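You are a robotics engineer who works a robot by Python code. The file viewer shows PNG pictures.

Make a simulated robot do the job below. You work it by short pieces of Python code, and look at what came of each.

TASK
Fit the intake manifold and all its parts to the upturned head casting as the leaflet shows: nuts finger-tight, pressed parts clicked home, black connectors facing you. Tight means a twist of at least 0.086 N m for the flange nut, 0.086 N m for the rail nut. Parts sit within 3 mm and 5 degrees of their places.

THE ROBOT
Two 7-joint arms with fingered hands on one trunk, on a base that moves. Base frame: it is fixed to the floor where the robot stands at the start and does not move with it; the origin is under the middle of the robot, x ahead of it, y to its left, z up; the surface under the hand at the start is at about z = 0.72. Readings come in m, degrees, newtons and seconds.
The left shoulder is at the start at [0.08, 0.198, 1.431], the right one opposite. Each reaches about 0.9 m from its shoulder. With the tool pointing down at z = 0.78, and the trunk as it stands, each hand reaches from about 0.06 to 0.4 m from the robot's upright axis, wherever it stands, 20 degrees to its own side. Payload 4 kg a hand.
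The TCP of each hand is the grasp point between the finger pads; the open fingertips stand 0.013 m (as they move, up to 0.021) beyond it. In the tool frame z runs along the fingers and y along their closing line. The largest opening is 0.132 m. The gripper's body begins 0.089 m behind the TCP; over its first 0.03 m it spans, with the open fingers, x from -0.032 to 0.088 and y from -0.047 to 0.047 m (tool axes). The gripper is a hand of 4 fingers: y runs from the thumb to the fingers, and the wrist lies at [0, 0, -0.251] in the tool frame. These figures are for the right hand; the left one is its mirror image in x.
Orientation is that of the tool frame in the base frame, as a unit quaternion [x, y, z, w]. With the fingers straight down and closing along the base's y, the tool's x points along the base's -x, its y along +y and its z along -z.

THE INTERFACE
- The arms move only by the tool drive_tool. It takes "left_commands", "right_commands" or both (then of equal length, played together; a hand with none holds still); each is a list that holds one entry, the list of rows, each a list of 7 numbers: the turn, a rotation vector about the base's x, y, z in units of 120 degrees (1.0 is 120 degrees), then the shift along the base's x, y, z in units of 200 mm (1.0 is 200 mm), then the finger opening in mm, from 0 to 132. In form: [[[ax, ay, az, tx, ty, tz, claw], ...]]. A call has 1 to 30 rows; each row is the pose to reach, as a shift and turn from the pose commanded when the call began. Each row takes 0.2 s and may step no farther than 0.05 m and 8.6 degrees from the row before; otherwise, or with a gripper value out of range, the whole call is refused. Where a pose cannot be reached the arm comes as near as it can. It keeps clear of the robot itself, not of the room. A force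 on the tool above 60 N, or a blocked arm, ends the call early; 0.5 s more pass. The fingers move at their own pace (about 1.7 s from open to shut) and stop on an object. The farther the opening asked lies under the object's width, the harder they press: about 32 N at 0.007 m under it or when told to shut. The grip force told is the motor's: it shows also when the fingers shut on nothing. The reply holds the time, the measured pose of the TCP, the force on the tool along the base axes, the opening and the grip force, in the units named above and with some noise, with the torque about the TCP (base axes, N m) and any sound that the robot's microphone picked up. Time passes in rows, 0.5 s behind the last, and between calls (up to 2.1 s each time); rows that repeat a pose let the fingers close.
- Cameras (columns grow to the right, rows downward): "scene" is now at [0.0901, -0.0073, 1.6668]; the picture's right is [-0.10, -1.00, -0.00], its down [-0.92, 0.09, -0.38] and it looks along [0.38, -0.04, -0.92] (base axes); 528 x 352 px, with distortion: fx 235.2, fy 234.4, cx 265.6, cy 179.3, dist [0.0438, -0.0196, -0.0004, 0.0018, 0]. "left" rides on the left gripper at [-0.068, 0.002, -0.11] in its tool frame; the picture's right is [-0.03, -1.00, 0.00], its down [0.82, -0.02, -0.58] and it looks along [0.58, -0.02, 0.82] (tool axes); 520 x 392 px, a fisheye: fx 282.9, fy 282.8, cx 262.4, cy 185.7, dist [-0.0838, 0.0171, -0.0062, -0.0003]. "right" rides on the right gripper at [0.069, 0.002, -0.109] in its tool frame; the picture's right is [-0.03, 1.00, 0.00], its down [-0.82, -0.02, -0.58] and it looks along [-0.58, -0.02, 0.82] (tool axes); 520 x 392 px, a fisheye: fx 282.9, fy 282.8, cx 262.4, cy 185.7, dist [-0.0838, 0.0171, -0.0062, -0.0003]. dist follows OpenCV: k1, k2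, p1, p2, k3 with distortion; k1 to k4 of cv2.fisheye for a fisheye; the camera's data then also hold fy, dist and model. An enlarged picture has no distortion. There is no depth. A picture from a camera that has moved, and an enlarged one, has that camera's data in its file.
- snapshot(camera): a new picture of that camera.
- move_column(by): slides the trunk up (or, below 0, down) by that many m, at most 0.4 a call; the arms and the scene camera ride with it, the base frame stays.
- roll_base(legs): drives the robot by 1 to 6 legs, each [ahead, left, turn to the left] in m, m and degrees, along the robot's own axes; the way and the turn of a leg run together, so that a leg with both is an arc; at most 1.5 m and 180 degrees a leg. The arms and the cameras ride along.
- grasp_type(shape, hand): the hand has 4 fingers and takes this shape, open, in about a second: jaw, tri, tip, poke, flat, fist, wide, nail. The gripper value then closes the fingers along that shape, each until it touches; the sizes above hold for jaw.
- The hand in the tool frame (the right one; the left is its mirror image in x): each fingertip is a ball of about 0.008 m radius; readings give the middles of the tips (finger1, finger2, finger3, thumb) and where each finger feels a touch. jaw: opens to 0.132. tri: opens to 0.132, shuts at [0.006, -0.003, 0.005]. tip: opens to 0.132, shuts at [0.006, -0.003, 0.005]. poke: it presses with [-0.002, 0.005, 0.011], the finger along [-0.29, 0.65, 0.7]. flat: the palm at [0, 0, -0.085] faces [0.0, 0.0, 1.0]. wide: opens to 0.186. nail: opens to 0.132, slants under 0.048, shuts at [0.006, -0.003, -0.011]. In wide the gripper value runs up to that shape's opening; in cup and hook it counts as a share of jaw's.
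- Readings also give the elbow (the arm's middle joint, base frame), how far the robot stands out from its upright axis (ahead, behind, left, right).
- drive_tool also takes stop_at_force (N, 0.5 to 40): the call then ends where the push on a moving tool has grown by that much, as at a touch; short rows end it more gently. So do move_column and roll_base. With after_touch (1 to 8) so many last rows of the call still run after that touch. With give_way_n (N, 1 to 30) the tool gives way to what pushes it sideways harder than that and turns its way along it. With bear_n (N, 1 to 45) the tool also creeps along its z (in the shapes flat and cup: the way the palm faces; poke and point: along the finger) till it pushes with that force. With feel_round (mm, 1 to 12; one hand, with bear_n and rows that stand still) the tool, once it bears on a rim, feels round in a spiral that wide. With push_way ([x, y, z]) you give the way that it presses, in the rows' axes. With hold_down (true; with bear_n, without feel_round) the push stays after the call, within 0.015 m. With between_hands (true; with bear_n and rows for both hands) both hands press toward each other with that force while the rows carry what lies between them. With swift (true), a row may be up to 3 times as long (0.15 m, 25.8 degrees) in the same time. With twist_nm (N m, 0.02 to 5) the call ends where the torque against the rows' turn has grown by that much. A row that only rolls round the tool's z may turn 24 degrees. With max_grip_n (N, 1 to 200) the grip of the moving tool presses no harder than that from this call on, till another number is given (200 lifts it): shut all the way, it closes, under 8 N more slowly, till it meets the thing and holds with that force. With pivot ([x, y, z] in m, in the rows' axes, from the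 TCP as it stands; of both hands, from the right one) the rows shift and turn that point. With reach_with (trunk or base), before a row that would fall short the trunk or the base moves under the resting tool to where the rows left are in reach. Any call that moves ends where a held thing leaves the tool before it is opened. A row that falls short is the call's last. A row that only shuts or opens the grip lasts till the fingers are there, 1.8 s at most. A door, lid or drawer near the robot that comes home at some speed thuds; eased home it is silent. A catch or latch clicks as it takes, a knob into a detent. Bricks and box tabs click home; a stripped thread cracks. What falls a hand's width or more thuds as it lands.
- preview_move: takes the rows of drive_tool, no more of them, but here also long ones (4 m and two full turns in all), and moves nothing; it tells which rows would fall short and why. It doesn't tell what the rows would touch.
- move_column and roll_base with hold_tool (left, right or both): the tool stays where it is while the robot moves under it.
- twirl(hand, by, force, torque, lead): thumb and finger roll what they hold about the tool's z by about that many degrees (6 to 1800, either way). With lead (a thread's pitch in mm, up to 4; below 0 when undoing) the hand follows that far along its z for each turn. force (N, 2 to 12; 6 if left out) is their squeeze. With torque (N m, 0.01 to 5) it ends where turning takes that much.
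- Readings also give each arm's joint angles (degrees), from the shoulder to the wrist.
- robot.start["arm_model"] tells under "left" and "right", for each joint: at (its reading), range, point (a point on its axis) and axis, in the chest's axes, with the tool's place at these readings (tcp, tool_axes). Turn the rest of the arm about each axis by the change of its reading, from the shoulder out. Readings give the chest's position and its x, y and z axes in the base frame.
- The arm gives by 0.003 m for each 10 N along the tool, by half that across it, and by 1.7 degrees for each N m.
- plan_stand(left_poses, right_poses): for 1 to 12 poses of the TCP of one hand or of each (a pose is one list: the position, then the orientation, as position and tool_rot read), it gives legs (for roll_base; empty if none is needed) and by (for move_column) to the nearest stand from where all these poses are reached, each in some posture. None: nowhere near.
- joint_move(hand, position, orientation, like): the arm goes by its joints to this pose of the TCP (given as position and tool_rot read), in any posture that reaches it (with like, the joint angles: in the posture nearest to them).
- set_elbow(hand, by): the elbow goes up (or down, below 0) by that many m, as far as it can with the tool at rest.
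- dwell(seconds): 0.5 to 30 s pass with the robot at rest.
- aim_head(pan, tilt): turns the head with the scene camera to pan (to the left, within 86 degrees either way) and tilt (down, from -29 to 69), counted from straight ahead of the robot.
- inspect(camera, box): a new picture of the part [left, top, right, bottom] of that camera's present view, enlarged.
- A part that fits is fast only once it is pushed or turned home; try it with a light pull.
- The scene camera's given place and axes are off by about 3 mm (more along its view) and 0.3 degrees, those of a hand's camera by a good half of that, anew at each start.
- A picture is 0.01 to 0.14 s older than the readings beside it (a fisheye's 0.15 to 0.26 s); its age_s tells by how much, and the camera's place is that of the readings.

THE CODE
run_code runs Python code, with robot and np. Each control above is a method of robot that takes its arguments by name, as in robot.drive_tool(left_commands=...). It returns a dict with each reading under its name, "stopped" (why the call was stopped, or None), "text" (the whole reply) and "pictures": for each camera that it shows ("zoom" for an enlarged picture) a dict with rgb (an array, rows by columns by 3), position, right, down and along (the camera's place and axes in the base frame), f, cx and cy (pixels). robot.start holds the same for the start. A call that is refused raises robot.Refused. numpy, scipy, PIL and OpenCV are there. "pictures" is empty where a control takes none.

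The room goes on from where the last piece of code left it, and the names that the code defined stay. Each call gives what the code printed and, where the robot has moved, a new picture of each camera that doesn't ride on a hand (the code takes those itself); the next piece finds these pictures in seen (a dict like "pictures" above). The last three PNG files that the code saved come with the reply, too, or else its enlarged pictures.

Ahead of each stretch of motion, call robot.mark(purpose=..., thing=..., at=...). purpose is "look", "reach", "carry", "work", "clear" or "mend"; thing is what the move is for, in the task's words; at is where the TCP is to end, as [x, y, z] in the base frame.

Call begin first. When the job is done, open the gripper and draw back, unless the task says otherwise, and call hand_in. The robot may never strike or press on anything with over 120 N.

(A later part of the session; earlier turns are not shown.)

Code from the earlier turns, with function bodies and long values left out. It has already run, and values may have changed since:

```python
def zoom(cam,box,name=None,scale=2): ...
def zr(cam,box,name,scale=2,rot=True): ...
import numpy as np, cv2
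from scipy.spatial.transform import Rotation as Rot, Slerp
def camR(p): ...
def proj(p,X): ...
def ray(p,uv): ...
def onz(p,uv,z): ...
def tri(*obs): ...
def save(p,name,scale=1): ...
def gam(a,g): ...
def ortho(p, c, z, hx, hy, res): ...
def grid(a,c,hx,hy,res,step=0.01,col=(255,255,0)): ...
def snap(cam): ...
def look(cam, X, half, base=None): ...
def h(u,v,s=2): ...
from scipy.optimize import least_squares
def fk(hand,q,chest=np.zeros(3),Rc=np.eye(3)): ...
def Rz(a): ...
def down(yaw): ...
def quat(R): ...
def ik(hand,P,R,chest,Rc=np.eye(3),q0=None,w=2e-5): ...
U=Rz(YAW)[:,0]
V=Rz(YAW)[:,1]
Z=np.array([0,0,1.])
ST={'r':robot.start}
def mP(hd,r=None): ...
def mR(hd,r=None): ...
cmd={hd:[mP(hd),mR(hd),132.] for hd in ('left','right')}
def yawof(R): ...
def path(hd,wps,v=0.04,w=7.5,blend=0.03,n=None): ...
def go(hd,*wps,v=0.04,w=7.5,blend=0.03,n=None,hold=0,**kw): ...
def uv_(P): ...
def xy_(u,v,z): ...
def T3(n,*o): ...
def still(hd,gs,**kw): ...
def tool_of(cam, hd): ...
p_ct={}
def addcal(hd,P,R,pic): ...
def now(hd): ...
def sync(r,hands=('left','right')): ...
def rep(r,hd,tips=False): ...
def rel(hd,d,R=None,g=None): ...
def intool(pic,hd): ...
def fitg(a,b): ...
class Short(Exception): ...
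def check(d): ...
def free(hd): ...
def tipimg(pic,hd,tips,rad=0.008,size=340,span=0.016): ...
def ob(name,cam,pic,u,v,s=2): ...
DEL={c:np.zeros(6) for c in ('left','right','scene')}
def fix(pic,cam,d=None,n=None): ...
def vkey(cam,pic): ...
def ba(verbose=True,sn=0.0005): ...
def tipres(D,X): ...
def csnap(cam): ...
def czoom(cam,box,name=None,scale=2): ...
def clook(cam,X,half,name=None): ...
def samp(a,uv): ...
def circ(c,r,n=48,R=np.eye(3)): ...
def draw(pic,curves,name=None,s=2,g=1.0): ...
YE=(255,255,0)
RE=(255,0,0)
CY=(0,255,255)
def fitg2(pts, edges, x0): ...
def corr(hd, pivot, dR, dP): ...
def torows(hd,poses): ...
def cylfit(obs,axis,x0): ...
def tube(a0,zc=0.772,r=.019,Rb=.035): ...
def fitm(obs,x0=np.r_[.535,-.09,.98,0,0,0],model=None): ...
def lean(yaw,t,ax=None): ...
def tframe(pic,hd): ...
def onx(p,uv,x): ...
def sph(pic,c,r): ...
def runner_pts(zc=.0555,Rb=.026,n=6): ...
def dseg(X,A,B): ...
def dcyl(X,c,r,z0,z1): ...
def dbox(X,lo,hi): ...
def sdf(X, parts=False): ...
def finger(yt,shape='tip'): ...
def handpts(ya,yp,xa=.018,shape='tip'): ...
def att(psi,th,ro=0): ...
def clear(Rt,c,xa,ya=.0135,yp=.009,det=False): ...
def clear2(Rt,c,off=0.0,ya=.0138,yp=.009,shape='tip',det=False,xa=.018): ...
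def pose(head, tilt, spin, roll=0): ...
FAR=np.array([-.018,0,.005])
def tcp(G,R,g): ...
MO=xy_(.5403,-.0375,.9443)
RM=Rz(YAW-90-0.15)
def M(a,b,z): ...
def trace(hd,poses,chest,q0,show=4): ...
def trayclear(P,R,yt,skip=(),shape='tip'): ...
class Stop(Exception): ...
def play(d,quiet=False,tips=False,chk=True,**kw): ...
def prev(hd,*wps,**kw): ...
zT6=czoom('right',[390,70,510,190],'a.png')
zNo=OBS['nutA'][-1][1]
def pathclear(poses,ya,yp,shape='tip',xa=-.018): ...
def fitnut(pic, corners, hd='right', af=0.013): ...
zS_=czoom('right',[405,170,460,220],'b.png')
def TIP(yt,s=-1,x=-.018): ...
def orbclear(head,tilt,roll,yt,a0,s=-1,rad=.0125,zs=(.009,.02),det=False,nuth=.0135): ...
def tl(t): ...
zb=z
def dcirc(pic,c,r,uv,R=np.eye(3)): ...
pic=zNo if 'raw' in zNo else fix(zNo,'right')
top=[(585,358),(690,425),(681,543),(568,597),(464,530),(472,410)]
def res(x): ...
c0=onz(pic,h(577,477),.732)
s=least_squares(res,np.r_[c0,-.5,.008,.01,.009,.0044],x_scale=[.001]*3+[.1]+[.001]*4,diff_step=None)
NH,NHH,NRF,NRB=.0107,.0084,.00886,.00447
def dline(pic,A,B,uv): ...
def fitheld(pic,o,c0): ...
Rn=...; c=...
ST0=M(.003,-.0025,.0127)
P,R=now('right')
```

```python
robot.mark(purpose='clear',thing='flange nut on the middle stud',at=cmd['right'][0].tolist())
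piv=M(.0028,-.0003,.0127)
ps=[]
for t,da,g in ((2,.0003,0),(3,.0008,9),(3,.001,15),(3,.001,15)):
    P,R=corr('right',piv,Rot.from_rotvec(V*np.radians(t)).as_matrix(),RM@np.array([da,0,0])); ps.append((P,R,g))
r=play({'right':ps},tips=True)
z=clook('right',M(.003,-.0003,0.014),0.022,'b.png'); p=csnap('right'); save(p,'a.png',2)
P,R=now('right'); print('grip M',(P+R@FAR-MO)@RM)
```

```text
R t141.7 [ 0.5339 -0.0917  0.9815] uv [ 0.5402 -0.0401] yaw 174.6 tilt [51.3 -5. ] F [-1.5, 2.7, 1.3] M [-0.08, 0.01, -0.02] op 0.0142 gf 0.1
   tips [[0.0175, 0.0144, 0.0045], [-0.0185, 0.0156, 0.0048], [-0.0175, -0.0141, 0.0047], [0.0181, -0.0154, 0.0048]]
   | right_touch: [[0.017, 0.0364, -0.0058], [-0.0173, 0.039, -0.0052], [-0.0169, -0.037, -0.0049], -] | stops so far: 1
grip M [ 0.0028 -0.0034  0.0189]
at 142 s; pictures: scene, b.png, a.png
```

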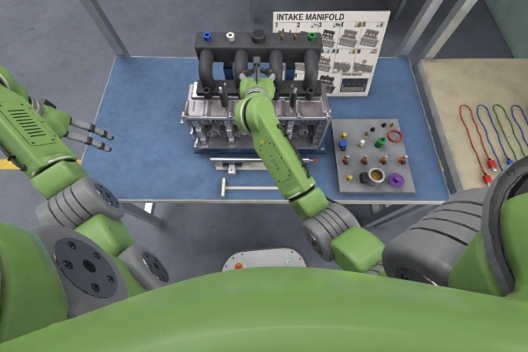

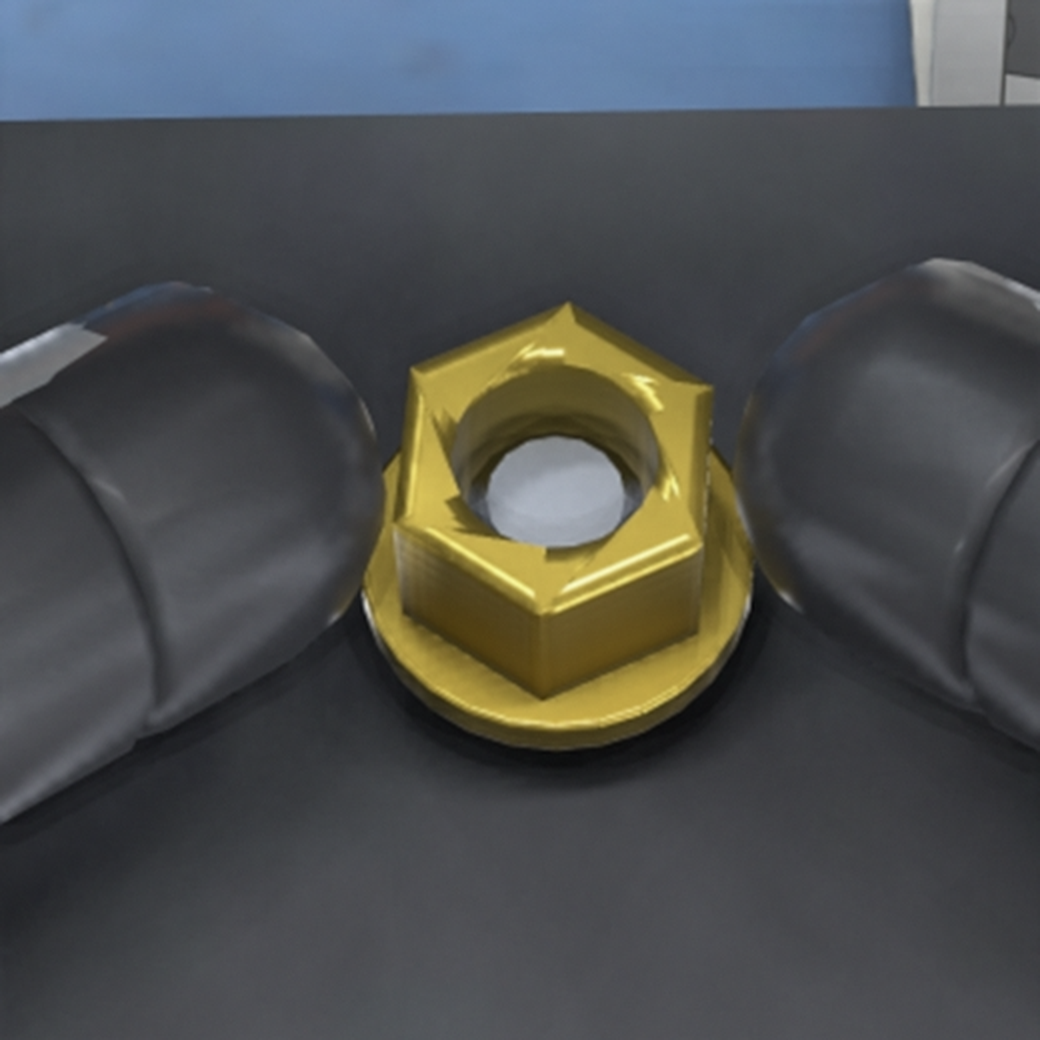

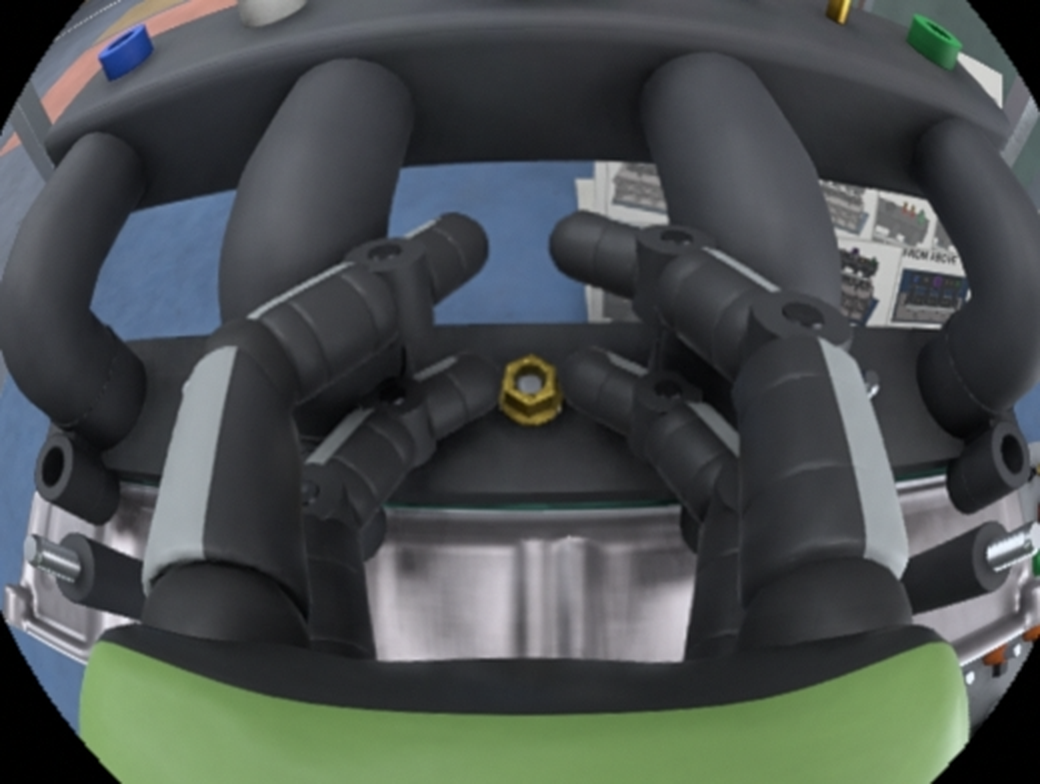

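```python
zc_=z
def fitnut2(pic,top,bot=(),fb=(),stud=None,c0=None):
    # top: 6 corners clockwise from the far one (None if hidden); upright nut
    def res(x):
        c=x[:3]; out=[]; cr=lambda k:RM@(.013/np.sqrt(3)*np.array([np.sin(x[3]+k*np.pi/3),np.cos(x[3]+k*np.pi/3),0]))
        for k,uv in enumerate(top):
            if uv: out+=list(proj(pic,c+cr(k))-h(*uv))
        for k,uv in bot: out+=list(proj(pic,c+cr(k)-Z*NHH)-h(*uv))
        for uv in fb: out.append(dcirc(pic,c-Z*NH,NRF,h(*uv)))
        return np.array(out)
    s=least_squares(res,np.r_[M(0,0,.015) if c0 is None else c0,.01],x_scale=[.001]*3+[.1])
    print('top',(s.x[:3]-MO)@RM,'turn cw %.1f'%np.degrees(s.x[3]),'res %.1f'%np.abs(s.fun).max()); return s.x
x=fitnut2(zc_,[(568,302),(714,386),(703,541),(541,606),(396,526),(411,369)],[(3,(542,697)),(2,(698,632)),(4,(404,612))],[(555,751),(430,705),(690,698)])
for zz in (.0127,): print('stud',(onz(zc_,h(555,494),MO[2]+zz)-MO)@RM)
cen=proj(zc_,x[:3]); 
for zz in (.014,.015,.016,.017,.018): print(zz,(onz(zc_,cen,MO[2]+zz)-MO)@RM)
```

```text
top [ 0.004  -0.0012  0.0155] turn cw 4.8 res 3.8
stud [ 0.0039 -0.0017  0.0127]
0.014 [ 0.004  -0.0004  0.014 ]
0.015 [ 0.004 -0.001  0.015]
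0.016 [ 0.004  -0.0015  0.016 ]
0.017 [ 0.004 -0.002  0.017]
0.018 [ 0.004  -0.0026  0.018 ]
at 142 s; pictures: none, as the robot has not moved
```

```python
OFF=RM@np.array([.003,-.001,0])
def pclear(poses,extra=None,lag=0):
    worst=(9,None)
    for i,(P,R,g) in enumerate(poses):
      for g_ in {g,poses[max(i-lag,0)][2]}:
        yt=g_/2000+.008; H=handpts(yt,yt,-.018); W=(H[:,:3]@R.T+P-OFF-MO)@RM; o=sdf(W,True)
        o['spigot']=dcyl(W,(0,.105),.02,0,.0975)
        for k,f in (extra or {}).items(): o[k]=f(W)
        for k,v in o.items():
            d=(v-H[:,3]); j=d.argmin()
            if d[j]<worst[0]: worst=(d[j],(i,k,int(j)))
    return round(float(worst[0])*1000,1),worst[1]
RO=pose(-6,25,180,-9); GO=100; TO=TIP(.058)
def Mo(a,b,z): return M(a,b,z)+OFF
P0,R0_,_=cmd['right']; G0=P0+R0_@FAR
R1=pose(0,55,180)
wps=[(P0+RM@np.array([-.0005,-.012,.010]),R0_,15),(tcp(Mo(0,-.025,.065),R1,FAR),R1,20),(tcp(Mo(.004,-.012,.092),RO,TO),RO,GO),(tcp(Mo(-.003,-.003,.07),RO,TO),RO,GO),(tcp(Mo(-.008,0,.034),RO,TO),RO,GO)]
ps=path('right',wps,v=.018,w=6,blend=.008)
for i in range(len(ps)): print(i,round(ps[i][2]),pclear(ps[i:i+1]))
print(pclear(ps[1:],lag=2)); check({'right':ps})
```

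```text
0 15 (2.3, (0, 'runner', 28))
1 16 (10.1, (0, 'runner', 14))
2 19 (16.8, (0, 'runner', 13))
3 25 (18.9, (0, 'runner', 0))
4 38 (14.4, (0, 'runner', 0))
5 52 (17.7, (0, 'runner', 0))
6 66 (27.9, (0, 'runner', 0))
7 80 (40.0, (0, 'runner', 12))
8 94 (40.6, (0, 'runner', 12))
9 100 (36.2, (0, 'runner', 12))
10 100 (27.1, (0, 'runner', 12))
11 100 (19.9, (0, 'runner', 14))
12 100 (15.0, (0, 'runner', 15))
13 100 (12.6, (0, 'runner', 40))
(10.1, (0, 'runner', 14))
at 142 s; pictures: scene
```

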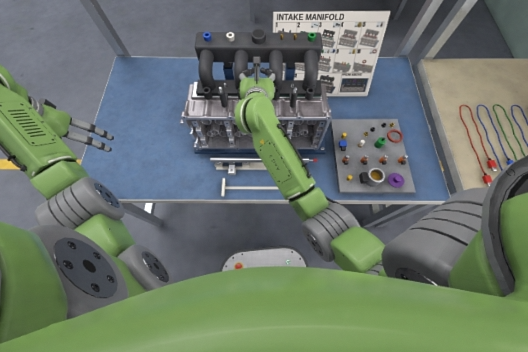

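```python
wps=[(P0+RM@np.array([-.0005,-.011,.009]),R0_,15),(tcp(Mo(0,-.025,.055),R1,FAR),R1,22),(tcp(Mo(.004,-.012,.07),RO,TO),RO,GO),(tcp(Mo(-.012,-.002,.034),RO,TO),RO,GO)]
ps=path('right',wps,v=.018,w=6,blend=.008); print(len(ps),pclear(ps[1:],lag=2))
robot.mark(purpose='reach',thing='flange nut on the middle stud',at=ps[-1][0].tolist())
r=play({'right':ps},tips=True,max_grip_n=200)
z=clook('right',Mo(0,0,0.02),0.03,'b.png'); p=csnap('right'); save(p,'a.png',2)
P,R=now('right'); print('tip M',(P+R@np.array(r['right_fingertips'][2])-MO)@RM, r['right_joint angles'])
```

```text
12 (6.8, (3, 'runner', 0))
R t144.5 [ 0.5349 -0.1379  0.9994] uv [ 0.5457 -0.086 ] yaw 168.7 tilt [ 22.  -12.9] F [0.0, -1.5, 0.6] M [-0.03, 0.0, 0.0] op 0.0974 gf 0.0
   tips [[0.0176, 0.0578, 0.0048], [-0.0176, 0.0581, 0.005], [-0.0184, -0.0583, 0.0046], [0.0184, -0.0577, 0.0051]]
   | stops so far: 1
tip M [-0.0083 -0.0037  0.034 ] [-19.6, 14.6, 60.5, 39.4, 119.9, 118.4, -106.6]
at 145 s; pictures: scene, b.png, a.png
```

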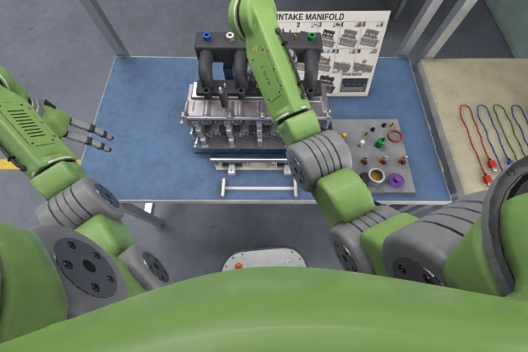

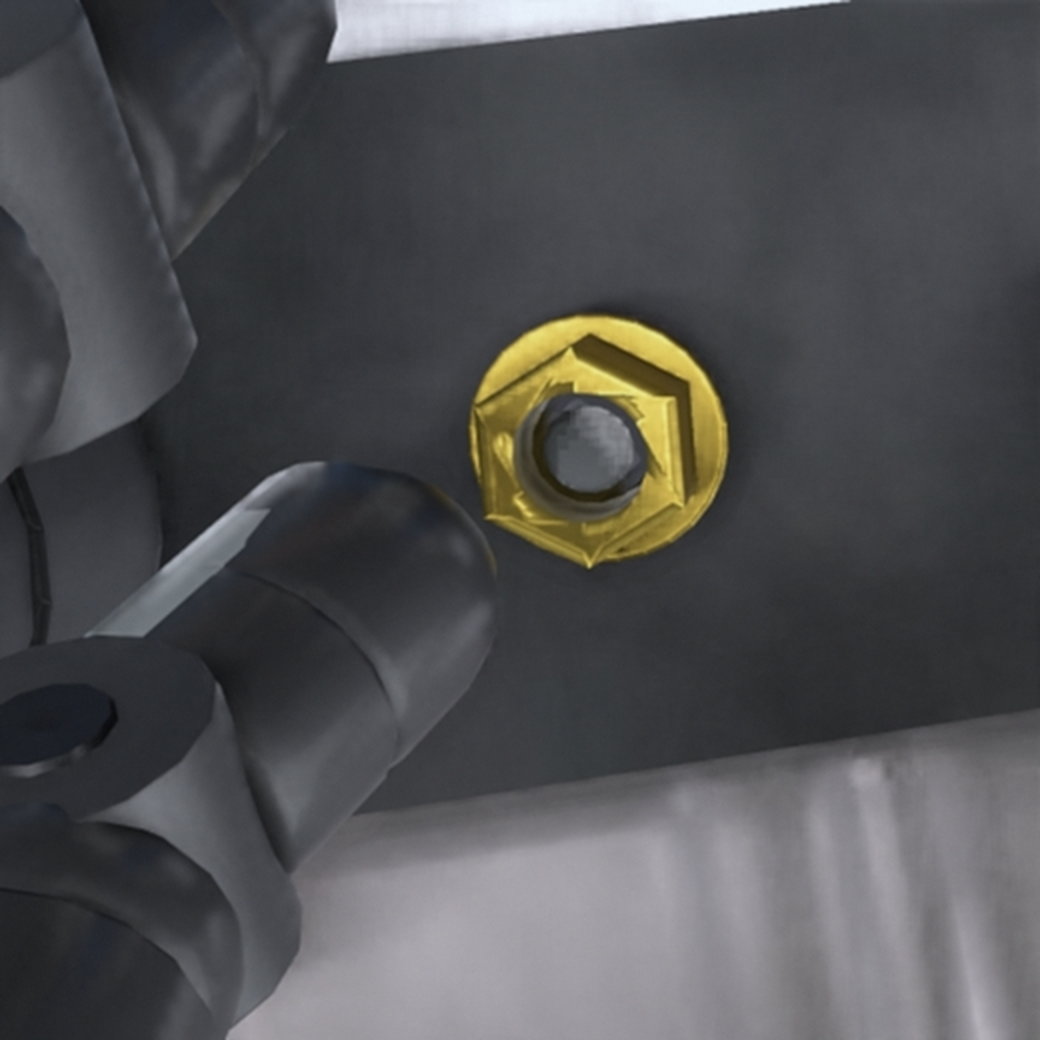

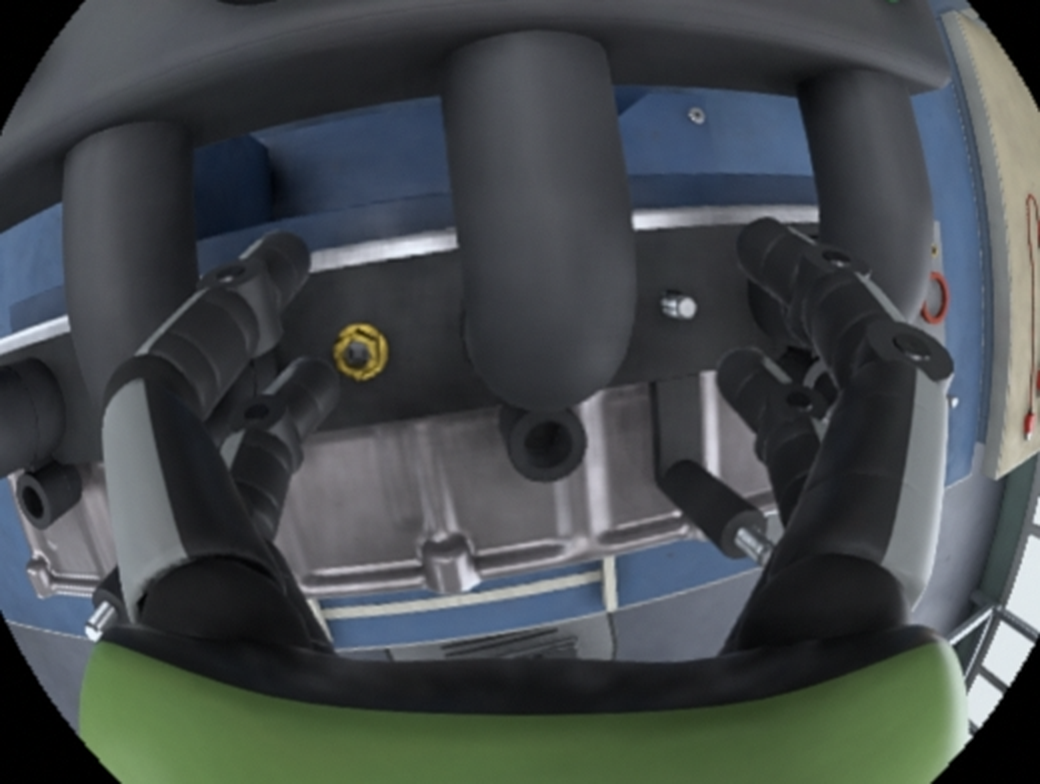

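```python
zd=z
x=fitnut2(zd,[(571,349),(677,399),(686,506),(591,568),(485,517),(474,405)],[(0,(591,333)),(1,(691,381))])
print('stud',(onz(zd,h(590,448),MO[2]+.0127)-MO)@RM, 'tri with before',(tri((zd,proj(zd,x[:3])),(zc_,cen))[0]-MO)@RM)
def sph(pic,c,r):
    d=c-pic['position']; d/=np.linalg.norm(d); a=np.cross(d,U); a/=np.linalg.norm(a); b=np.cross(d,a)
    return circ(c,r,48,np.c_[a,b,d])
P,R=tool_of(zd['raw'] if False else snap('right'),'right'); tipc=P+R@TO
draw(zd,[(sph(zd,tipc,.008),YE),(tipc,YE),(circ(x[:3],.0075),CY)],'a.png')
print('tip',(tipc-MO)@RM,'cmd tip',(cmd['right'][0]+cmd['right'][1]@TO-MO)@RM)
```

```text
top [ 0.0025 -0.0001  0.0136] turn cw 5.4 res 1.7
stud [0.003  0.0004 0.0127] tri with before [ 0.0033 -0.0002  0.014 ]
tip [-0.008  -0.0032  0.0338] cmd tip [-0.009 -0.003  0.034]
at 145 s; pictures: a.png
```

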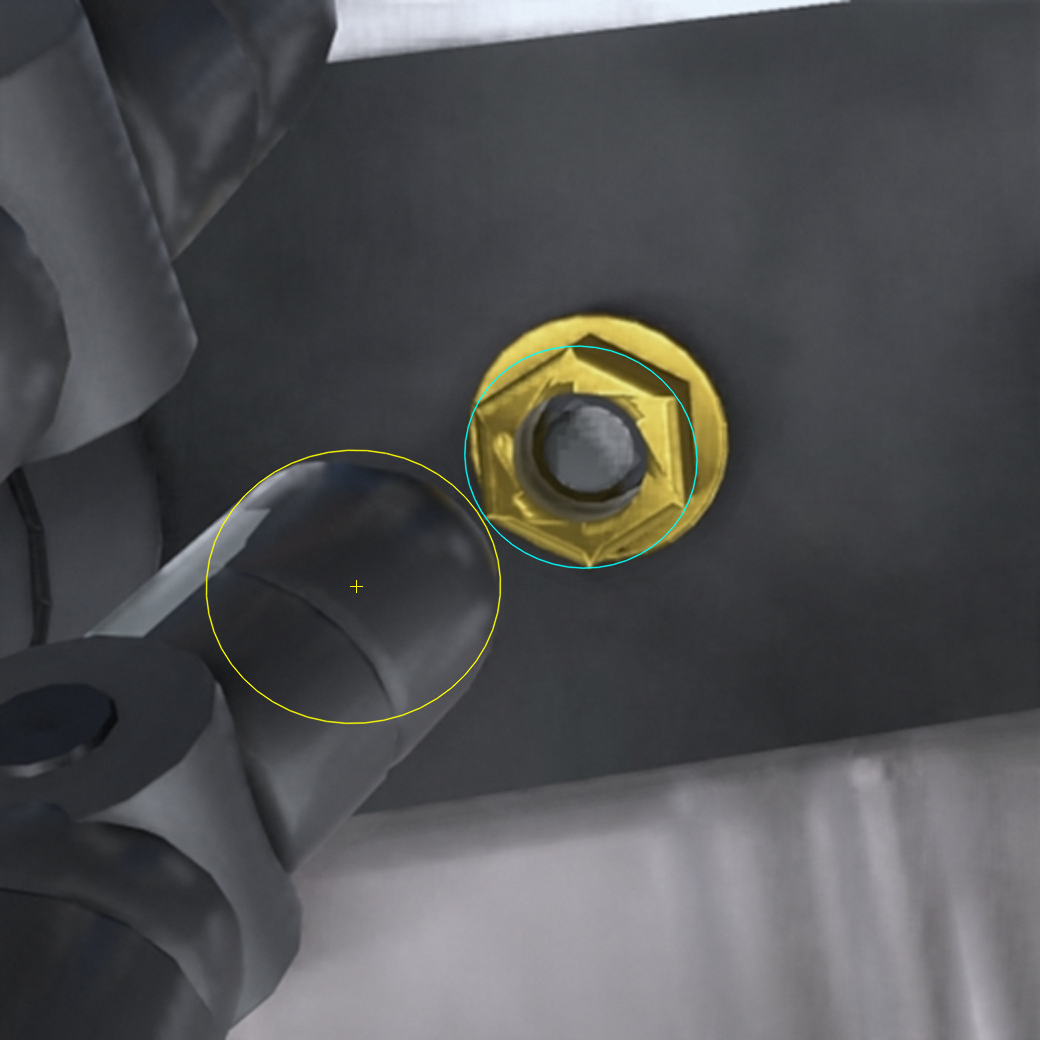

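```python
def orb(c,th0,th1,r0,r1,z0,z1,step=22.5,R=None,T=None,g=None):
    R=RO if R is None else R; T=TO if T is None else T; g=GO if g is None else g
    n=max(int(round(abs(th1-th0)/step)),1); out=[]
    for t in np.linspace(0,1,n+1)[1:]:
        th=np.radians(th0+(th1-th0)*t); r=r0+(r1-r0)*t
        out.append((M(c[0]+r*np.sin(th),c[1]+r*np.cos(th),z0+(z1-z0)*t)-R@T,R,g))
    return out
def tipnow(c):
    P,R=now('right'); t=(P+R@np.array(ST['r']['right_fingertips'][2])-MO)@RM; F=np.array(ST['r']['right_force'])@RM
    d=t[:2]-np.array(c); th=np.arctan2(d[0],d[1]); er=np.array([np.sin(th),np.cos(th)]); et=np.array([np.cos(th),-np.sin(th)])
    print('tip th %.0f r %.1f z %.1f | F rad %.1f tang(cw) %.1f up %.1f'%(np.degrees(th),np.hypot(*d)*1e3,t[2]*1e3,F[:2]@er,F[:2]@et,F[2]))
CM=(.0025,.0003)   # commanded centre
ps=orb(CM,-105,-100,.0165,.0165,.026,.026)+orb(CM,-100,-90,.0165,.0165,.018,.018)+orb(CM,-90,-45,.0165,.0128,.0165,.0155)+orb(CM,-45,270,.0128,.0128,.0155,.014)
robot.mark(purpose='work',thing='flange nut on the middle stud',at=ps[-1][0].tolist())
r=play({'right':ps},tips=True,stop_at_force=14); tipnow((.003,.0003))
z=clook('right',Mo(0,0,0.014),0.02,'b.png')
```

```text
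R t149.0 [ 0.5372 -0.1347  0.9803] uv [ 0.5476 -0.0825] yaw 168.7 tilt [ 22.1 -12.9] F [0.3, 0.2, -0.2] M [-0.02, 0.01, 0.02] op 0.0999 gf 0.1
   tips [[0.0176, 0.0578, 0.0048], [-0.0176, 0.0581, 0.005], [-0.0183, -0.0585, 0.0049], [0.0184, -0.0577, 0.0051]]
   | right_touch: [-, -, [-0.0168, -0.0529, 0.0067], -] | stops so far: 1
tip th -97 r 15.0 z 14.7 | F rad 0.2 tang(cw) 0.3 up -0.2
at 149 s; pictures: scene, b.png
```

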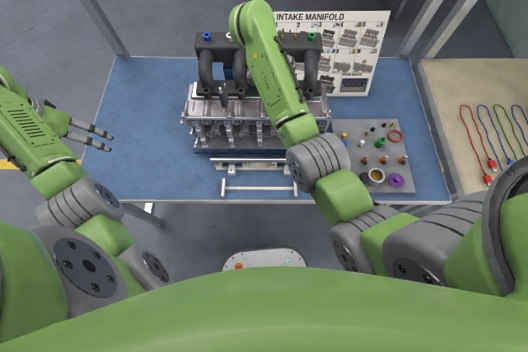

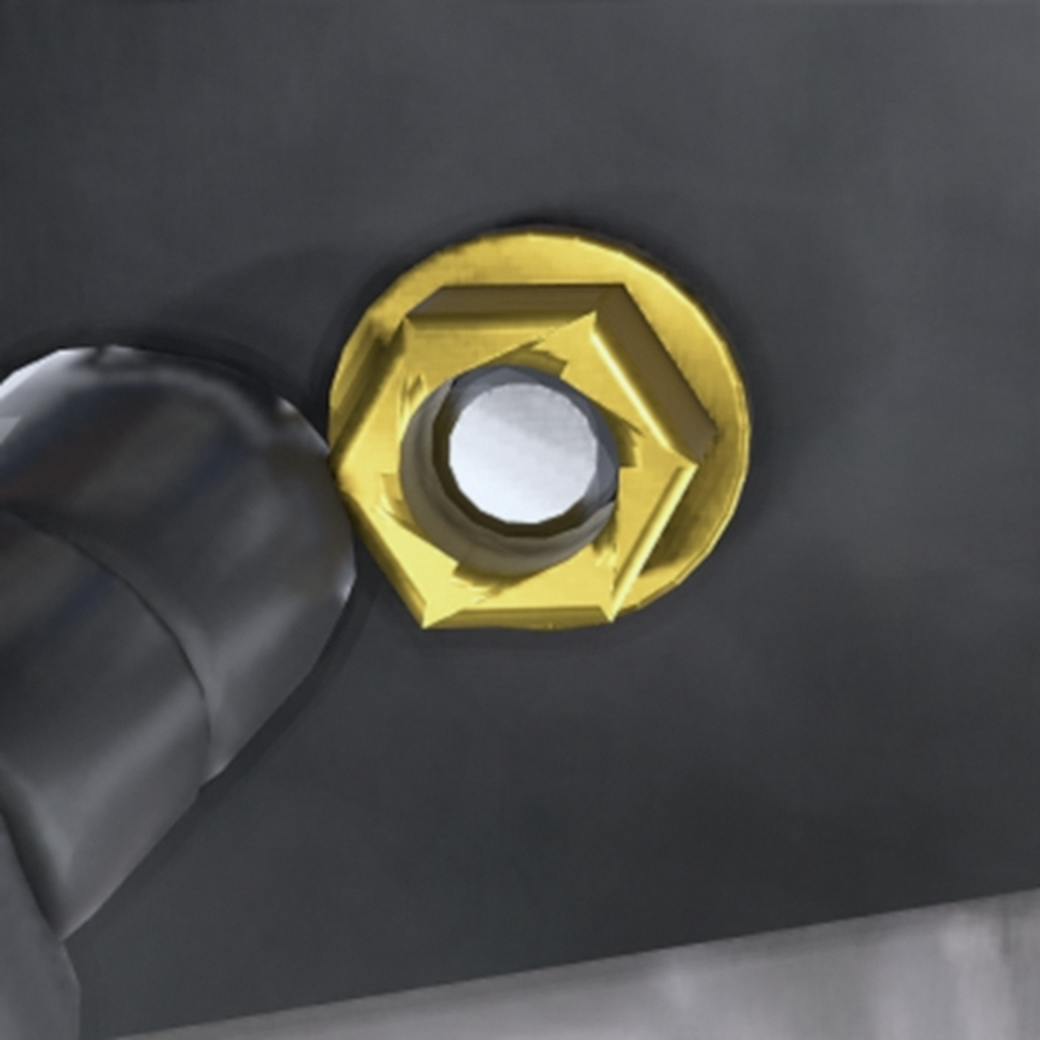

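```python
def nuth(pic,top,stud,zs=.0127):
    S=onz(pic,h(*stud),MO[2]+zs)
    def res(x):
        c=S+Z*x[0]; out=[]; cr=lambda k:RM@(x[2]/np.sqrt(3)*np.array([np.sin(x[1]+k*np.pi/3),np.cos(x[1]+k*np.pi/3),0]))
        for k,uv in enumerate(top):
            if uv: out+=list(proj(pic,c+cr(k))-h(*uv))
        return np.array(out)
    s=least_squares(res,[.002,.01,.013],x_scale=[.001,.1,.001])
    print('stud',((S-MO)@RM)[:2],'nut top over stud top %.2f mm, turn cw %.1f, AF %.2f res %.1f'%(s.x[0]*1e3,np.degrees(s.x[1]),s.x[2]*1e3,np.abs(s.fun).max()))
nuth(zc_,[(568,302),(714,386),(703,541),(541,606),(396,526),(411,369)],(555,494))
nuth(zd,[(571,349),(677,399),(686,506),(591,568),(485,517),(474,405)],(590,448))
nuth(z,[(596,310),(698,464),(612,622),(424,629),(327,474),(409,316)],(523,453))
```

```text
stud [ 0.0039 -0.0017] nut top over stud top 3.73 mm, turn cw 4.6, AF 12.81 res 2.6
stud [0.003  0.0004] nut top over stud top 4.20 mm, turn cw 5.4, AF 12.71 res 1.7
stud [ 0.0013 -0.0009] nut top over stud top 3.51 mm, turn cw 37.1, AF 12.87 res 3.2
at 149 s; pictures: none, as the robot has not moved
```

```python
for i in range(3):
    s_=snap('right'); P,R=tool_of(s_,'right'); print((P+R@TO-MO)@RM,s_.get('age_s'))
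z=clook('right',Mo(0,0,0.014),0.02)
draw(z,[(sph(z,P+R@TO,.008),YE),(P+R@TO,YE),(circ(M(.003,.0003,.0127),.003),CY)],'a.png')
print((cmd['right'][0]+cmd['right'][1]@TO-MO)@RM)
```

```text
[-0.0114 -0.0012  0.0148] 0.225
[-0.0114 -0.0012  0.0148] 0.225
[-0.0114 -0.0012  0.0148] 0.225
[-0.0103  0.0003  0.014 ]
at 149 s; pictures: a.png
```

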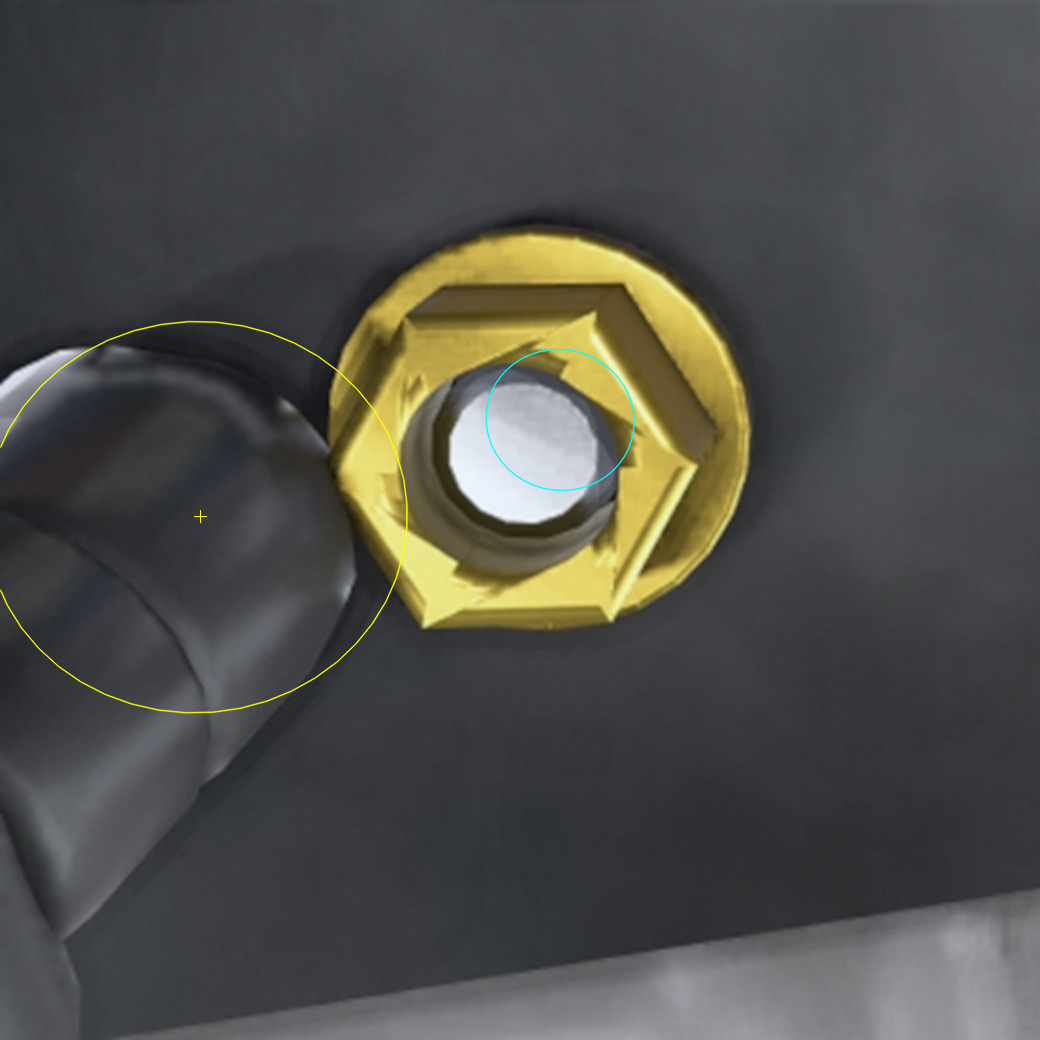

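```python
p2=csnap('right')
a=np.hstack([cv2.resize(q['rgb'][130:240,100:220],None,fx=5,fy=5,interpolation=cv2.INTER_CUBIC) for q in (p,p2)])
A=draw(p2,[(sph(p2,P+R@TO,.008),YE),(circ(M(.003,.0003,.0127),.003),CY)],s=5)[650:1200,500:1100]
save(np.vstack([a,np.hstack([A,(0.5*a[:,:600]+0.5*a[:,600:]).astype(np.uint8)])]),'a.png')
print({k:v for k,v in z['raw'].items() if k!='rgb'}); print({k:v for k,v in s_.items() if k!='rgb'})
```

```text
{'position': array([ 0.5567, -0.12  ,  1.1075]), 'right': array([-0.2166, -0.9647,  0.1495]), 'down': array([-0.9548,  0.2413,  0.1739]), 'along': array([-0.2039, -0.1051, -0.9733]), 'f': 1763.5, 'cx': 806.0, 'cy': 216.5, 'age_s': 0.225}
{'position': array([ 0.5567, -0.12  ,  1.1075]), 'right': array([-0.2166, -0.9647,  0.1495]), 'down': array([-0.9548,  0.2413,  0.1739]), 'along': array([-0.2039, -0.1051, -0.9733]), 'f': 282.9, 'cx': 262.4, 'cy': 185.7, 'fy': 282.8, 'dist': array([-0.0838,  0.0171, -0.0062, -0.0003]), 'model': 'fisheye', 'age_s': 0.225}
at 149 s; pictures: a.png
```

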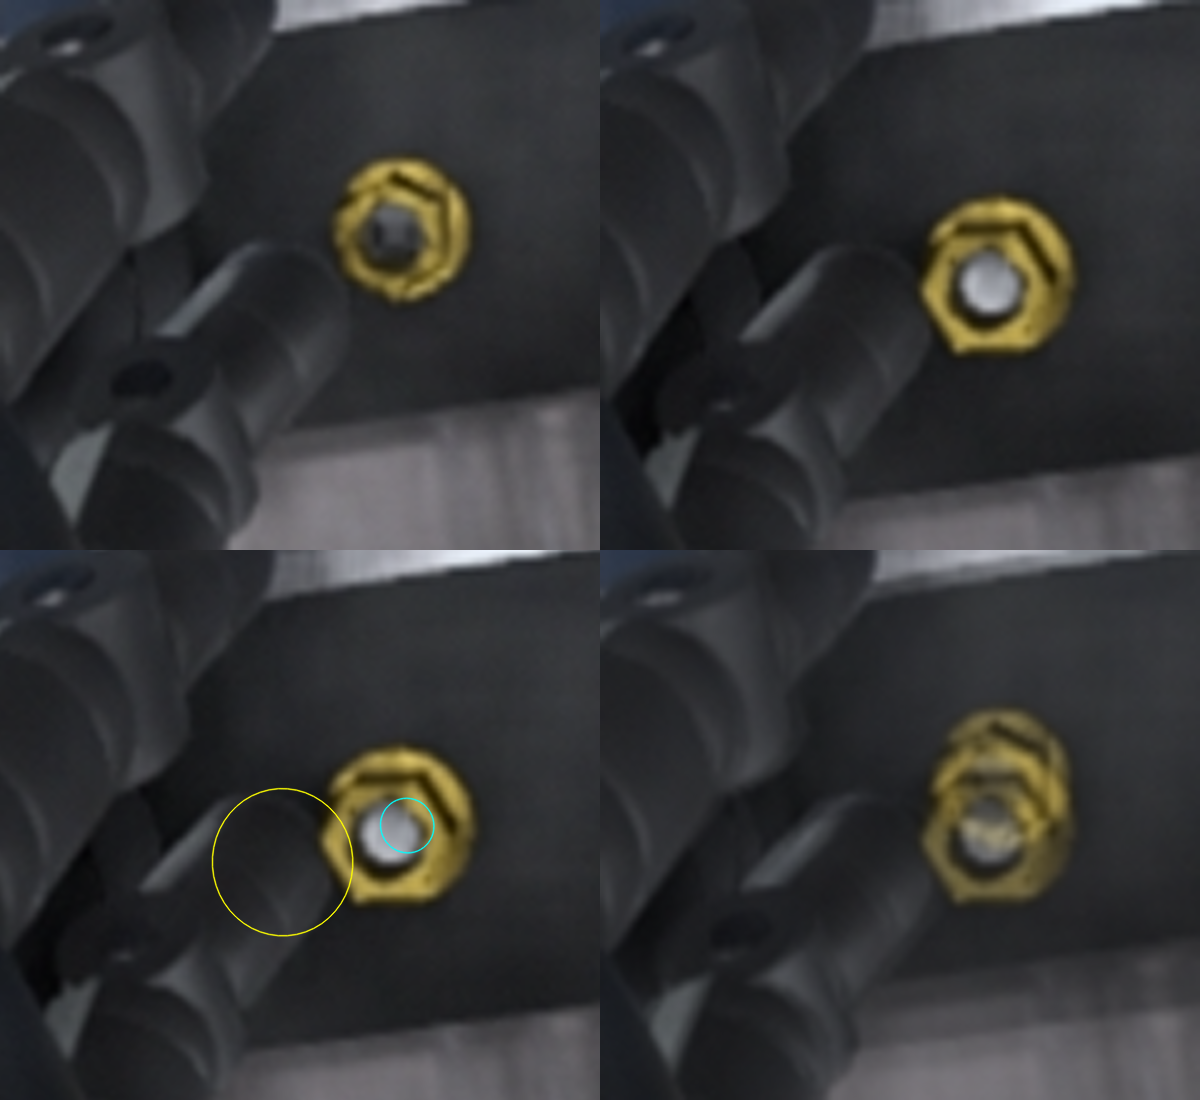

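```python
def settle(t=.5,hd='right',tips=False):
    r=robot.dwell(seconds=t); ST['r']=r; rep(r,hd,tips); return r
r=settle(tips=True)
P,R=now('right'); print((P+R@TO-MO)@RM)
z=clook('right',Mo(0,0,0.014),0.02)
draw(z,[(sph(z,P+R@TO,.008),YE),(P+R@TO,YE),(circ(M(.003,.0003,.0127),.003),CY)],'a.png')
print(DEL['right'],p_ct['right'])
```

```text
R t149.5 [ 0.5372 -0.135   0.98  ] uv [ 0.5477 -0.0829] yaw 168.7 tilt [ 22.1 -12.8] F [-0.5, 1.6, -0.5] M [0.05, -0.03, -0.01] op 0.0997 gf 0.1
   tips [[0.0176, 0.0578, 0.0048], [-0.0176, 0.0581, 0.005], [-0.0183, -0.0585, 0.0049], [0.0184, -0.0577, 0.0051]]
   | right_mean force: [0.14, 1.09, 0.74] | right_touch: [-, -, [-0.0172, -0.0531, 0.0069], -] | stops so far: 1
[-0.0111 -0.0012  0.0145]
[-0.0002  0.0027  0.0005  0.0006 -0.0018 -0.0002] [ 0.0688  0.0024 -0.1097]
at 150 s; pictures: scene, a.png
```

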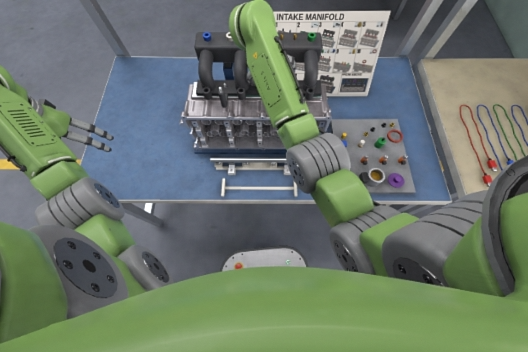

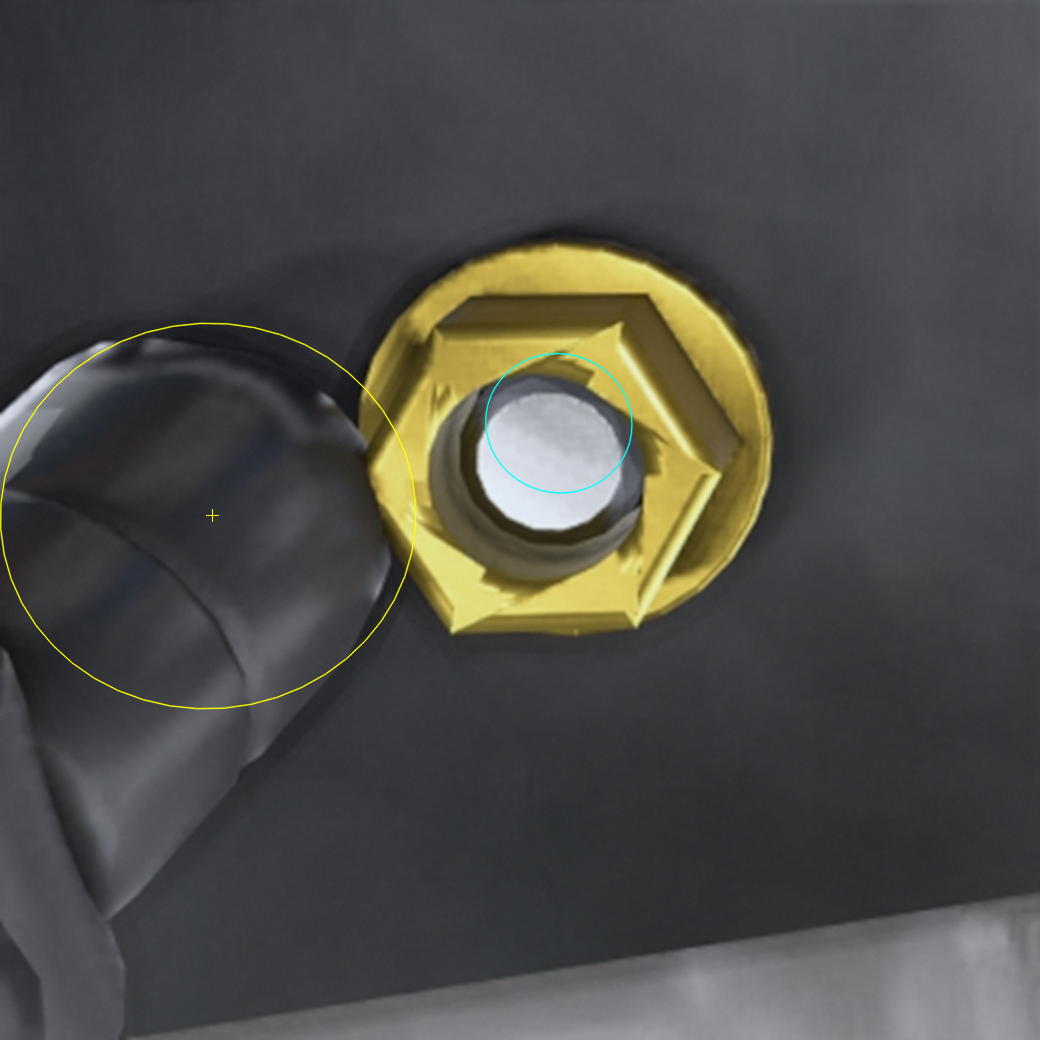

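```python
CM=(.003,-.0005); CT=(.0031,-.0009)
ps=orb(CM,-90,-45,.013,.0118,.014,.014)+orb(CM,-45,270,.0118,.0118,.014,.0125)
r=play({'right':ps+[ps[-1]]*2},tips=True,stop_at_force=14); tipnow(CT)
z=clook('right',Mo(0,0,0.013),0.02,'b.png')
```

```text
R t153.8 [ 0.5364 -0.1367  0.9792] uv [ 0.547  -0.0847] yaw 168.8 tilt [ 22.1 -12.8] F [-0.9, 2.1, -0.4] M [0.05, 0.0, 0.04] op 0.0998 gf 0.1
   tips [[0.0176, 0.0578, 0.0048], [-0.0176, 0.0581, 0.005], [-0.0183, -0.0585, 0.0049], [0.0184, -0.0577, 0.0051]]
   | right_mean force: [-0.34, 0.87, -0.21] | right_touch: [-, -, [-0.0168, -0.0538, 0.0063], -] | stops so far: 1
tip th -96 r 13.0 z 13.6 | F rad 2.1 tang(cw) -0.9 up -0.4
at 154 s; pictures: scene, b.png
```

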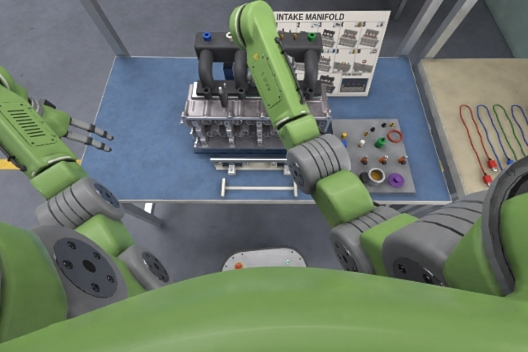

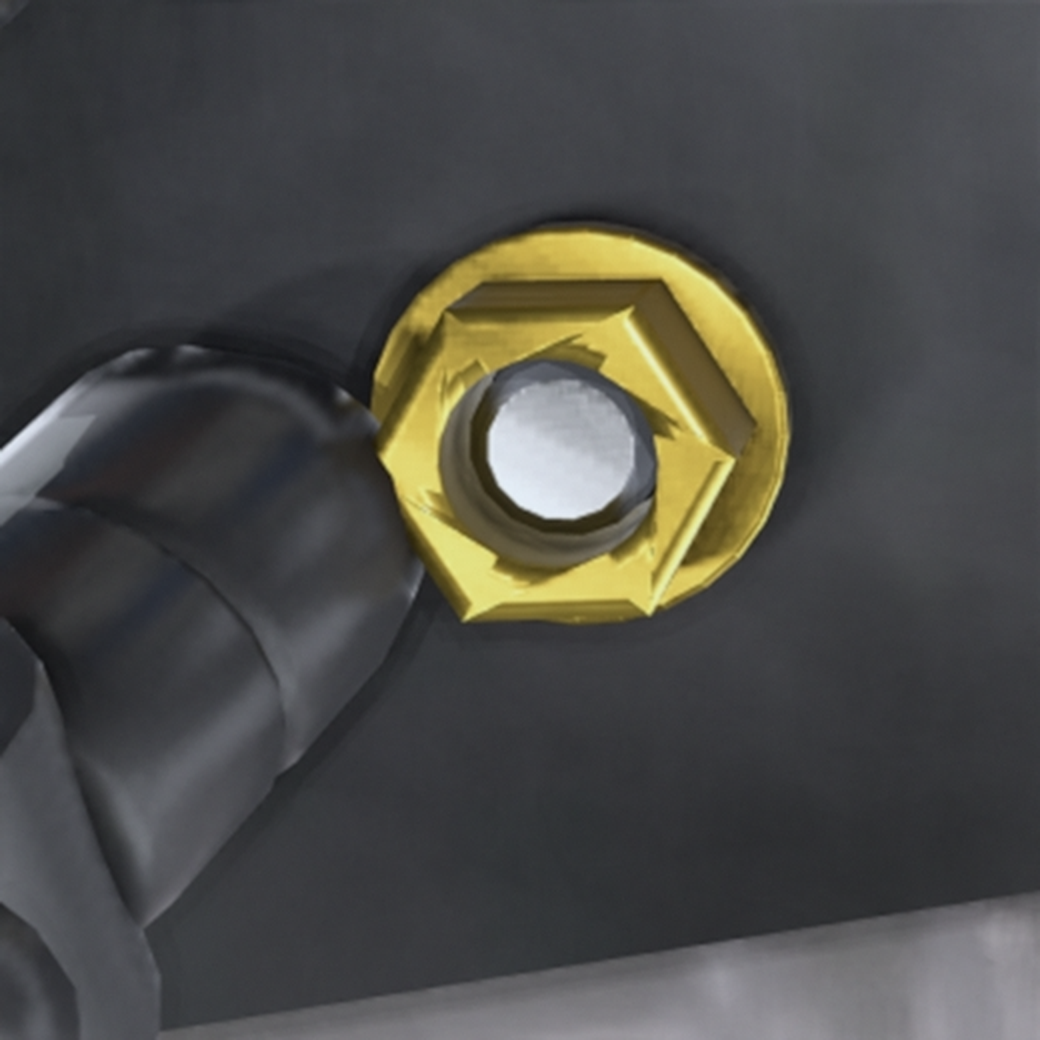

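```python
ps=orb(CM,-90,-60,.0118,.009,.0135,.016,step=10)+orb(CM,-60,-15,.009,.009,.016,.016,step=15)
r=play({'right':ps+[ps[-1]]*2},tips=True,stop_at_force=20); tipnow(CT); print(r['right_mean force'])
z=clook('right',Mo(0,0,0.013),0.02,'b.png')
```

```text
R t155.9 [ 0.5457 -0.1472  0.9841] uv [ 0.5573 -0.0943] yaw 168.1 tilt [ 22.4 -12.7] F [4.7, 1.5, 5.7] M [0.3, -0.07, -0.17] op 0.0984 gf 0.1
   tips [[0.0176, 0.0578, 0.0048], [-0.0176, 0.0581, 0.005], [-0.0191, -0.0526, 0.0062], [0.0184, -0.0577, 0.0051]]
   | right_mean force: [3.09, 3.55, 3.73] | right_touch: [-, -, [-0.0234, -0.0549, 0.0107], -] | stops so far: 1
tip th 15 r 9.7 z 17.8 | F rad 3.8 tang(cw) -3.1 up 5.7
[3.09, 3.55, 3.73]
at 156 s; pictures: scene, b.png
```

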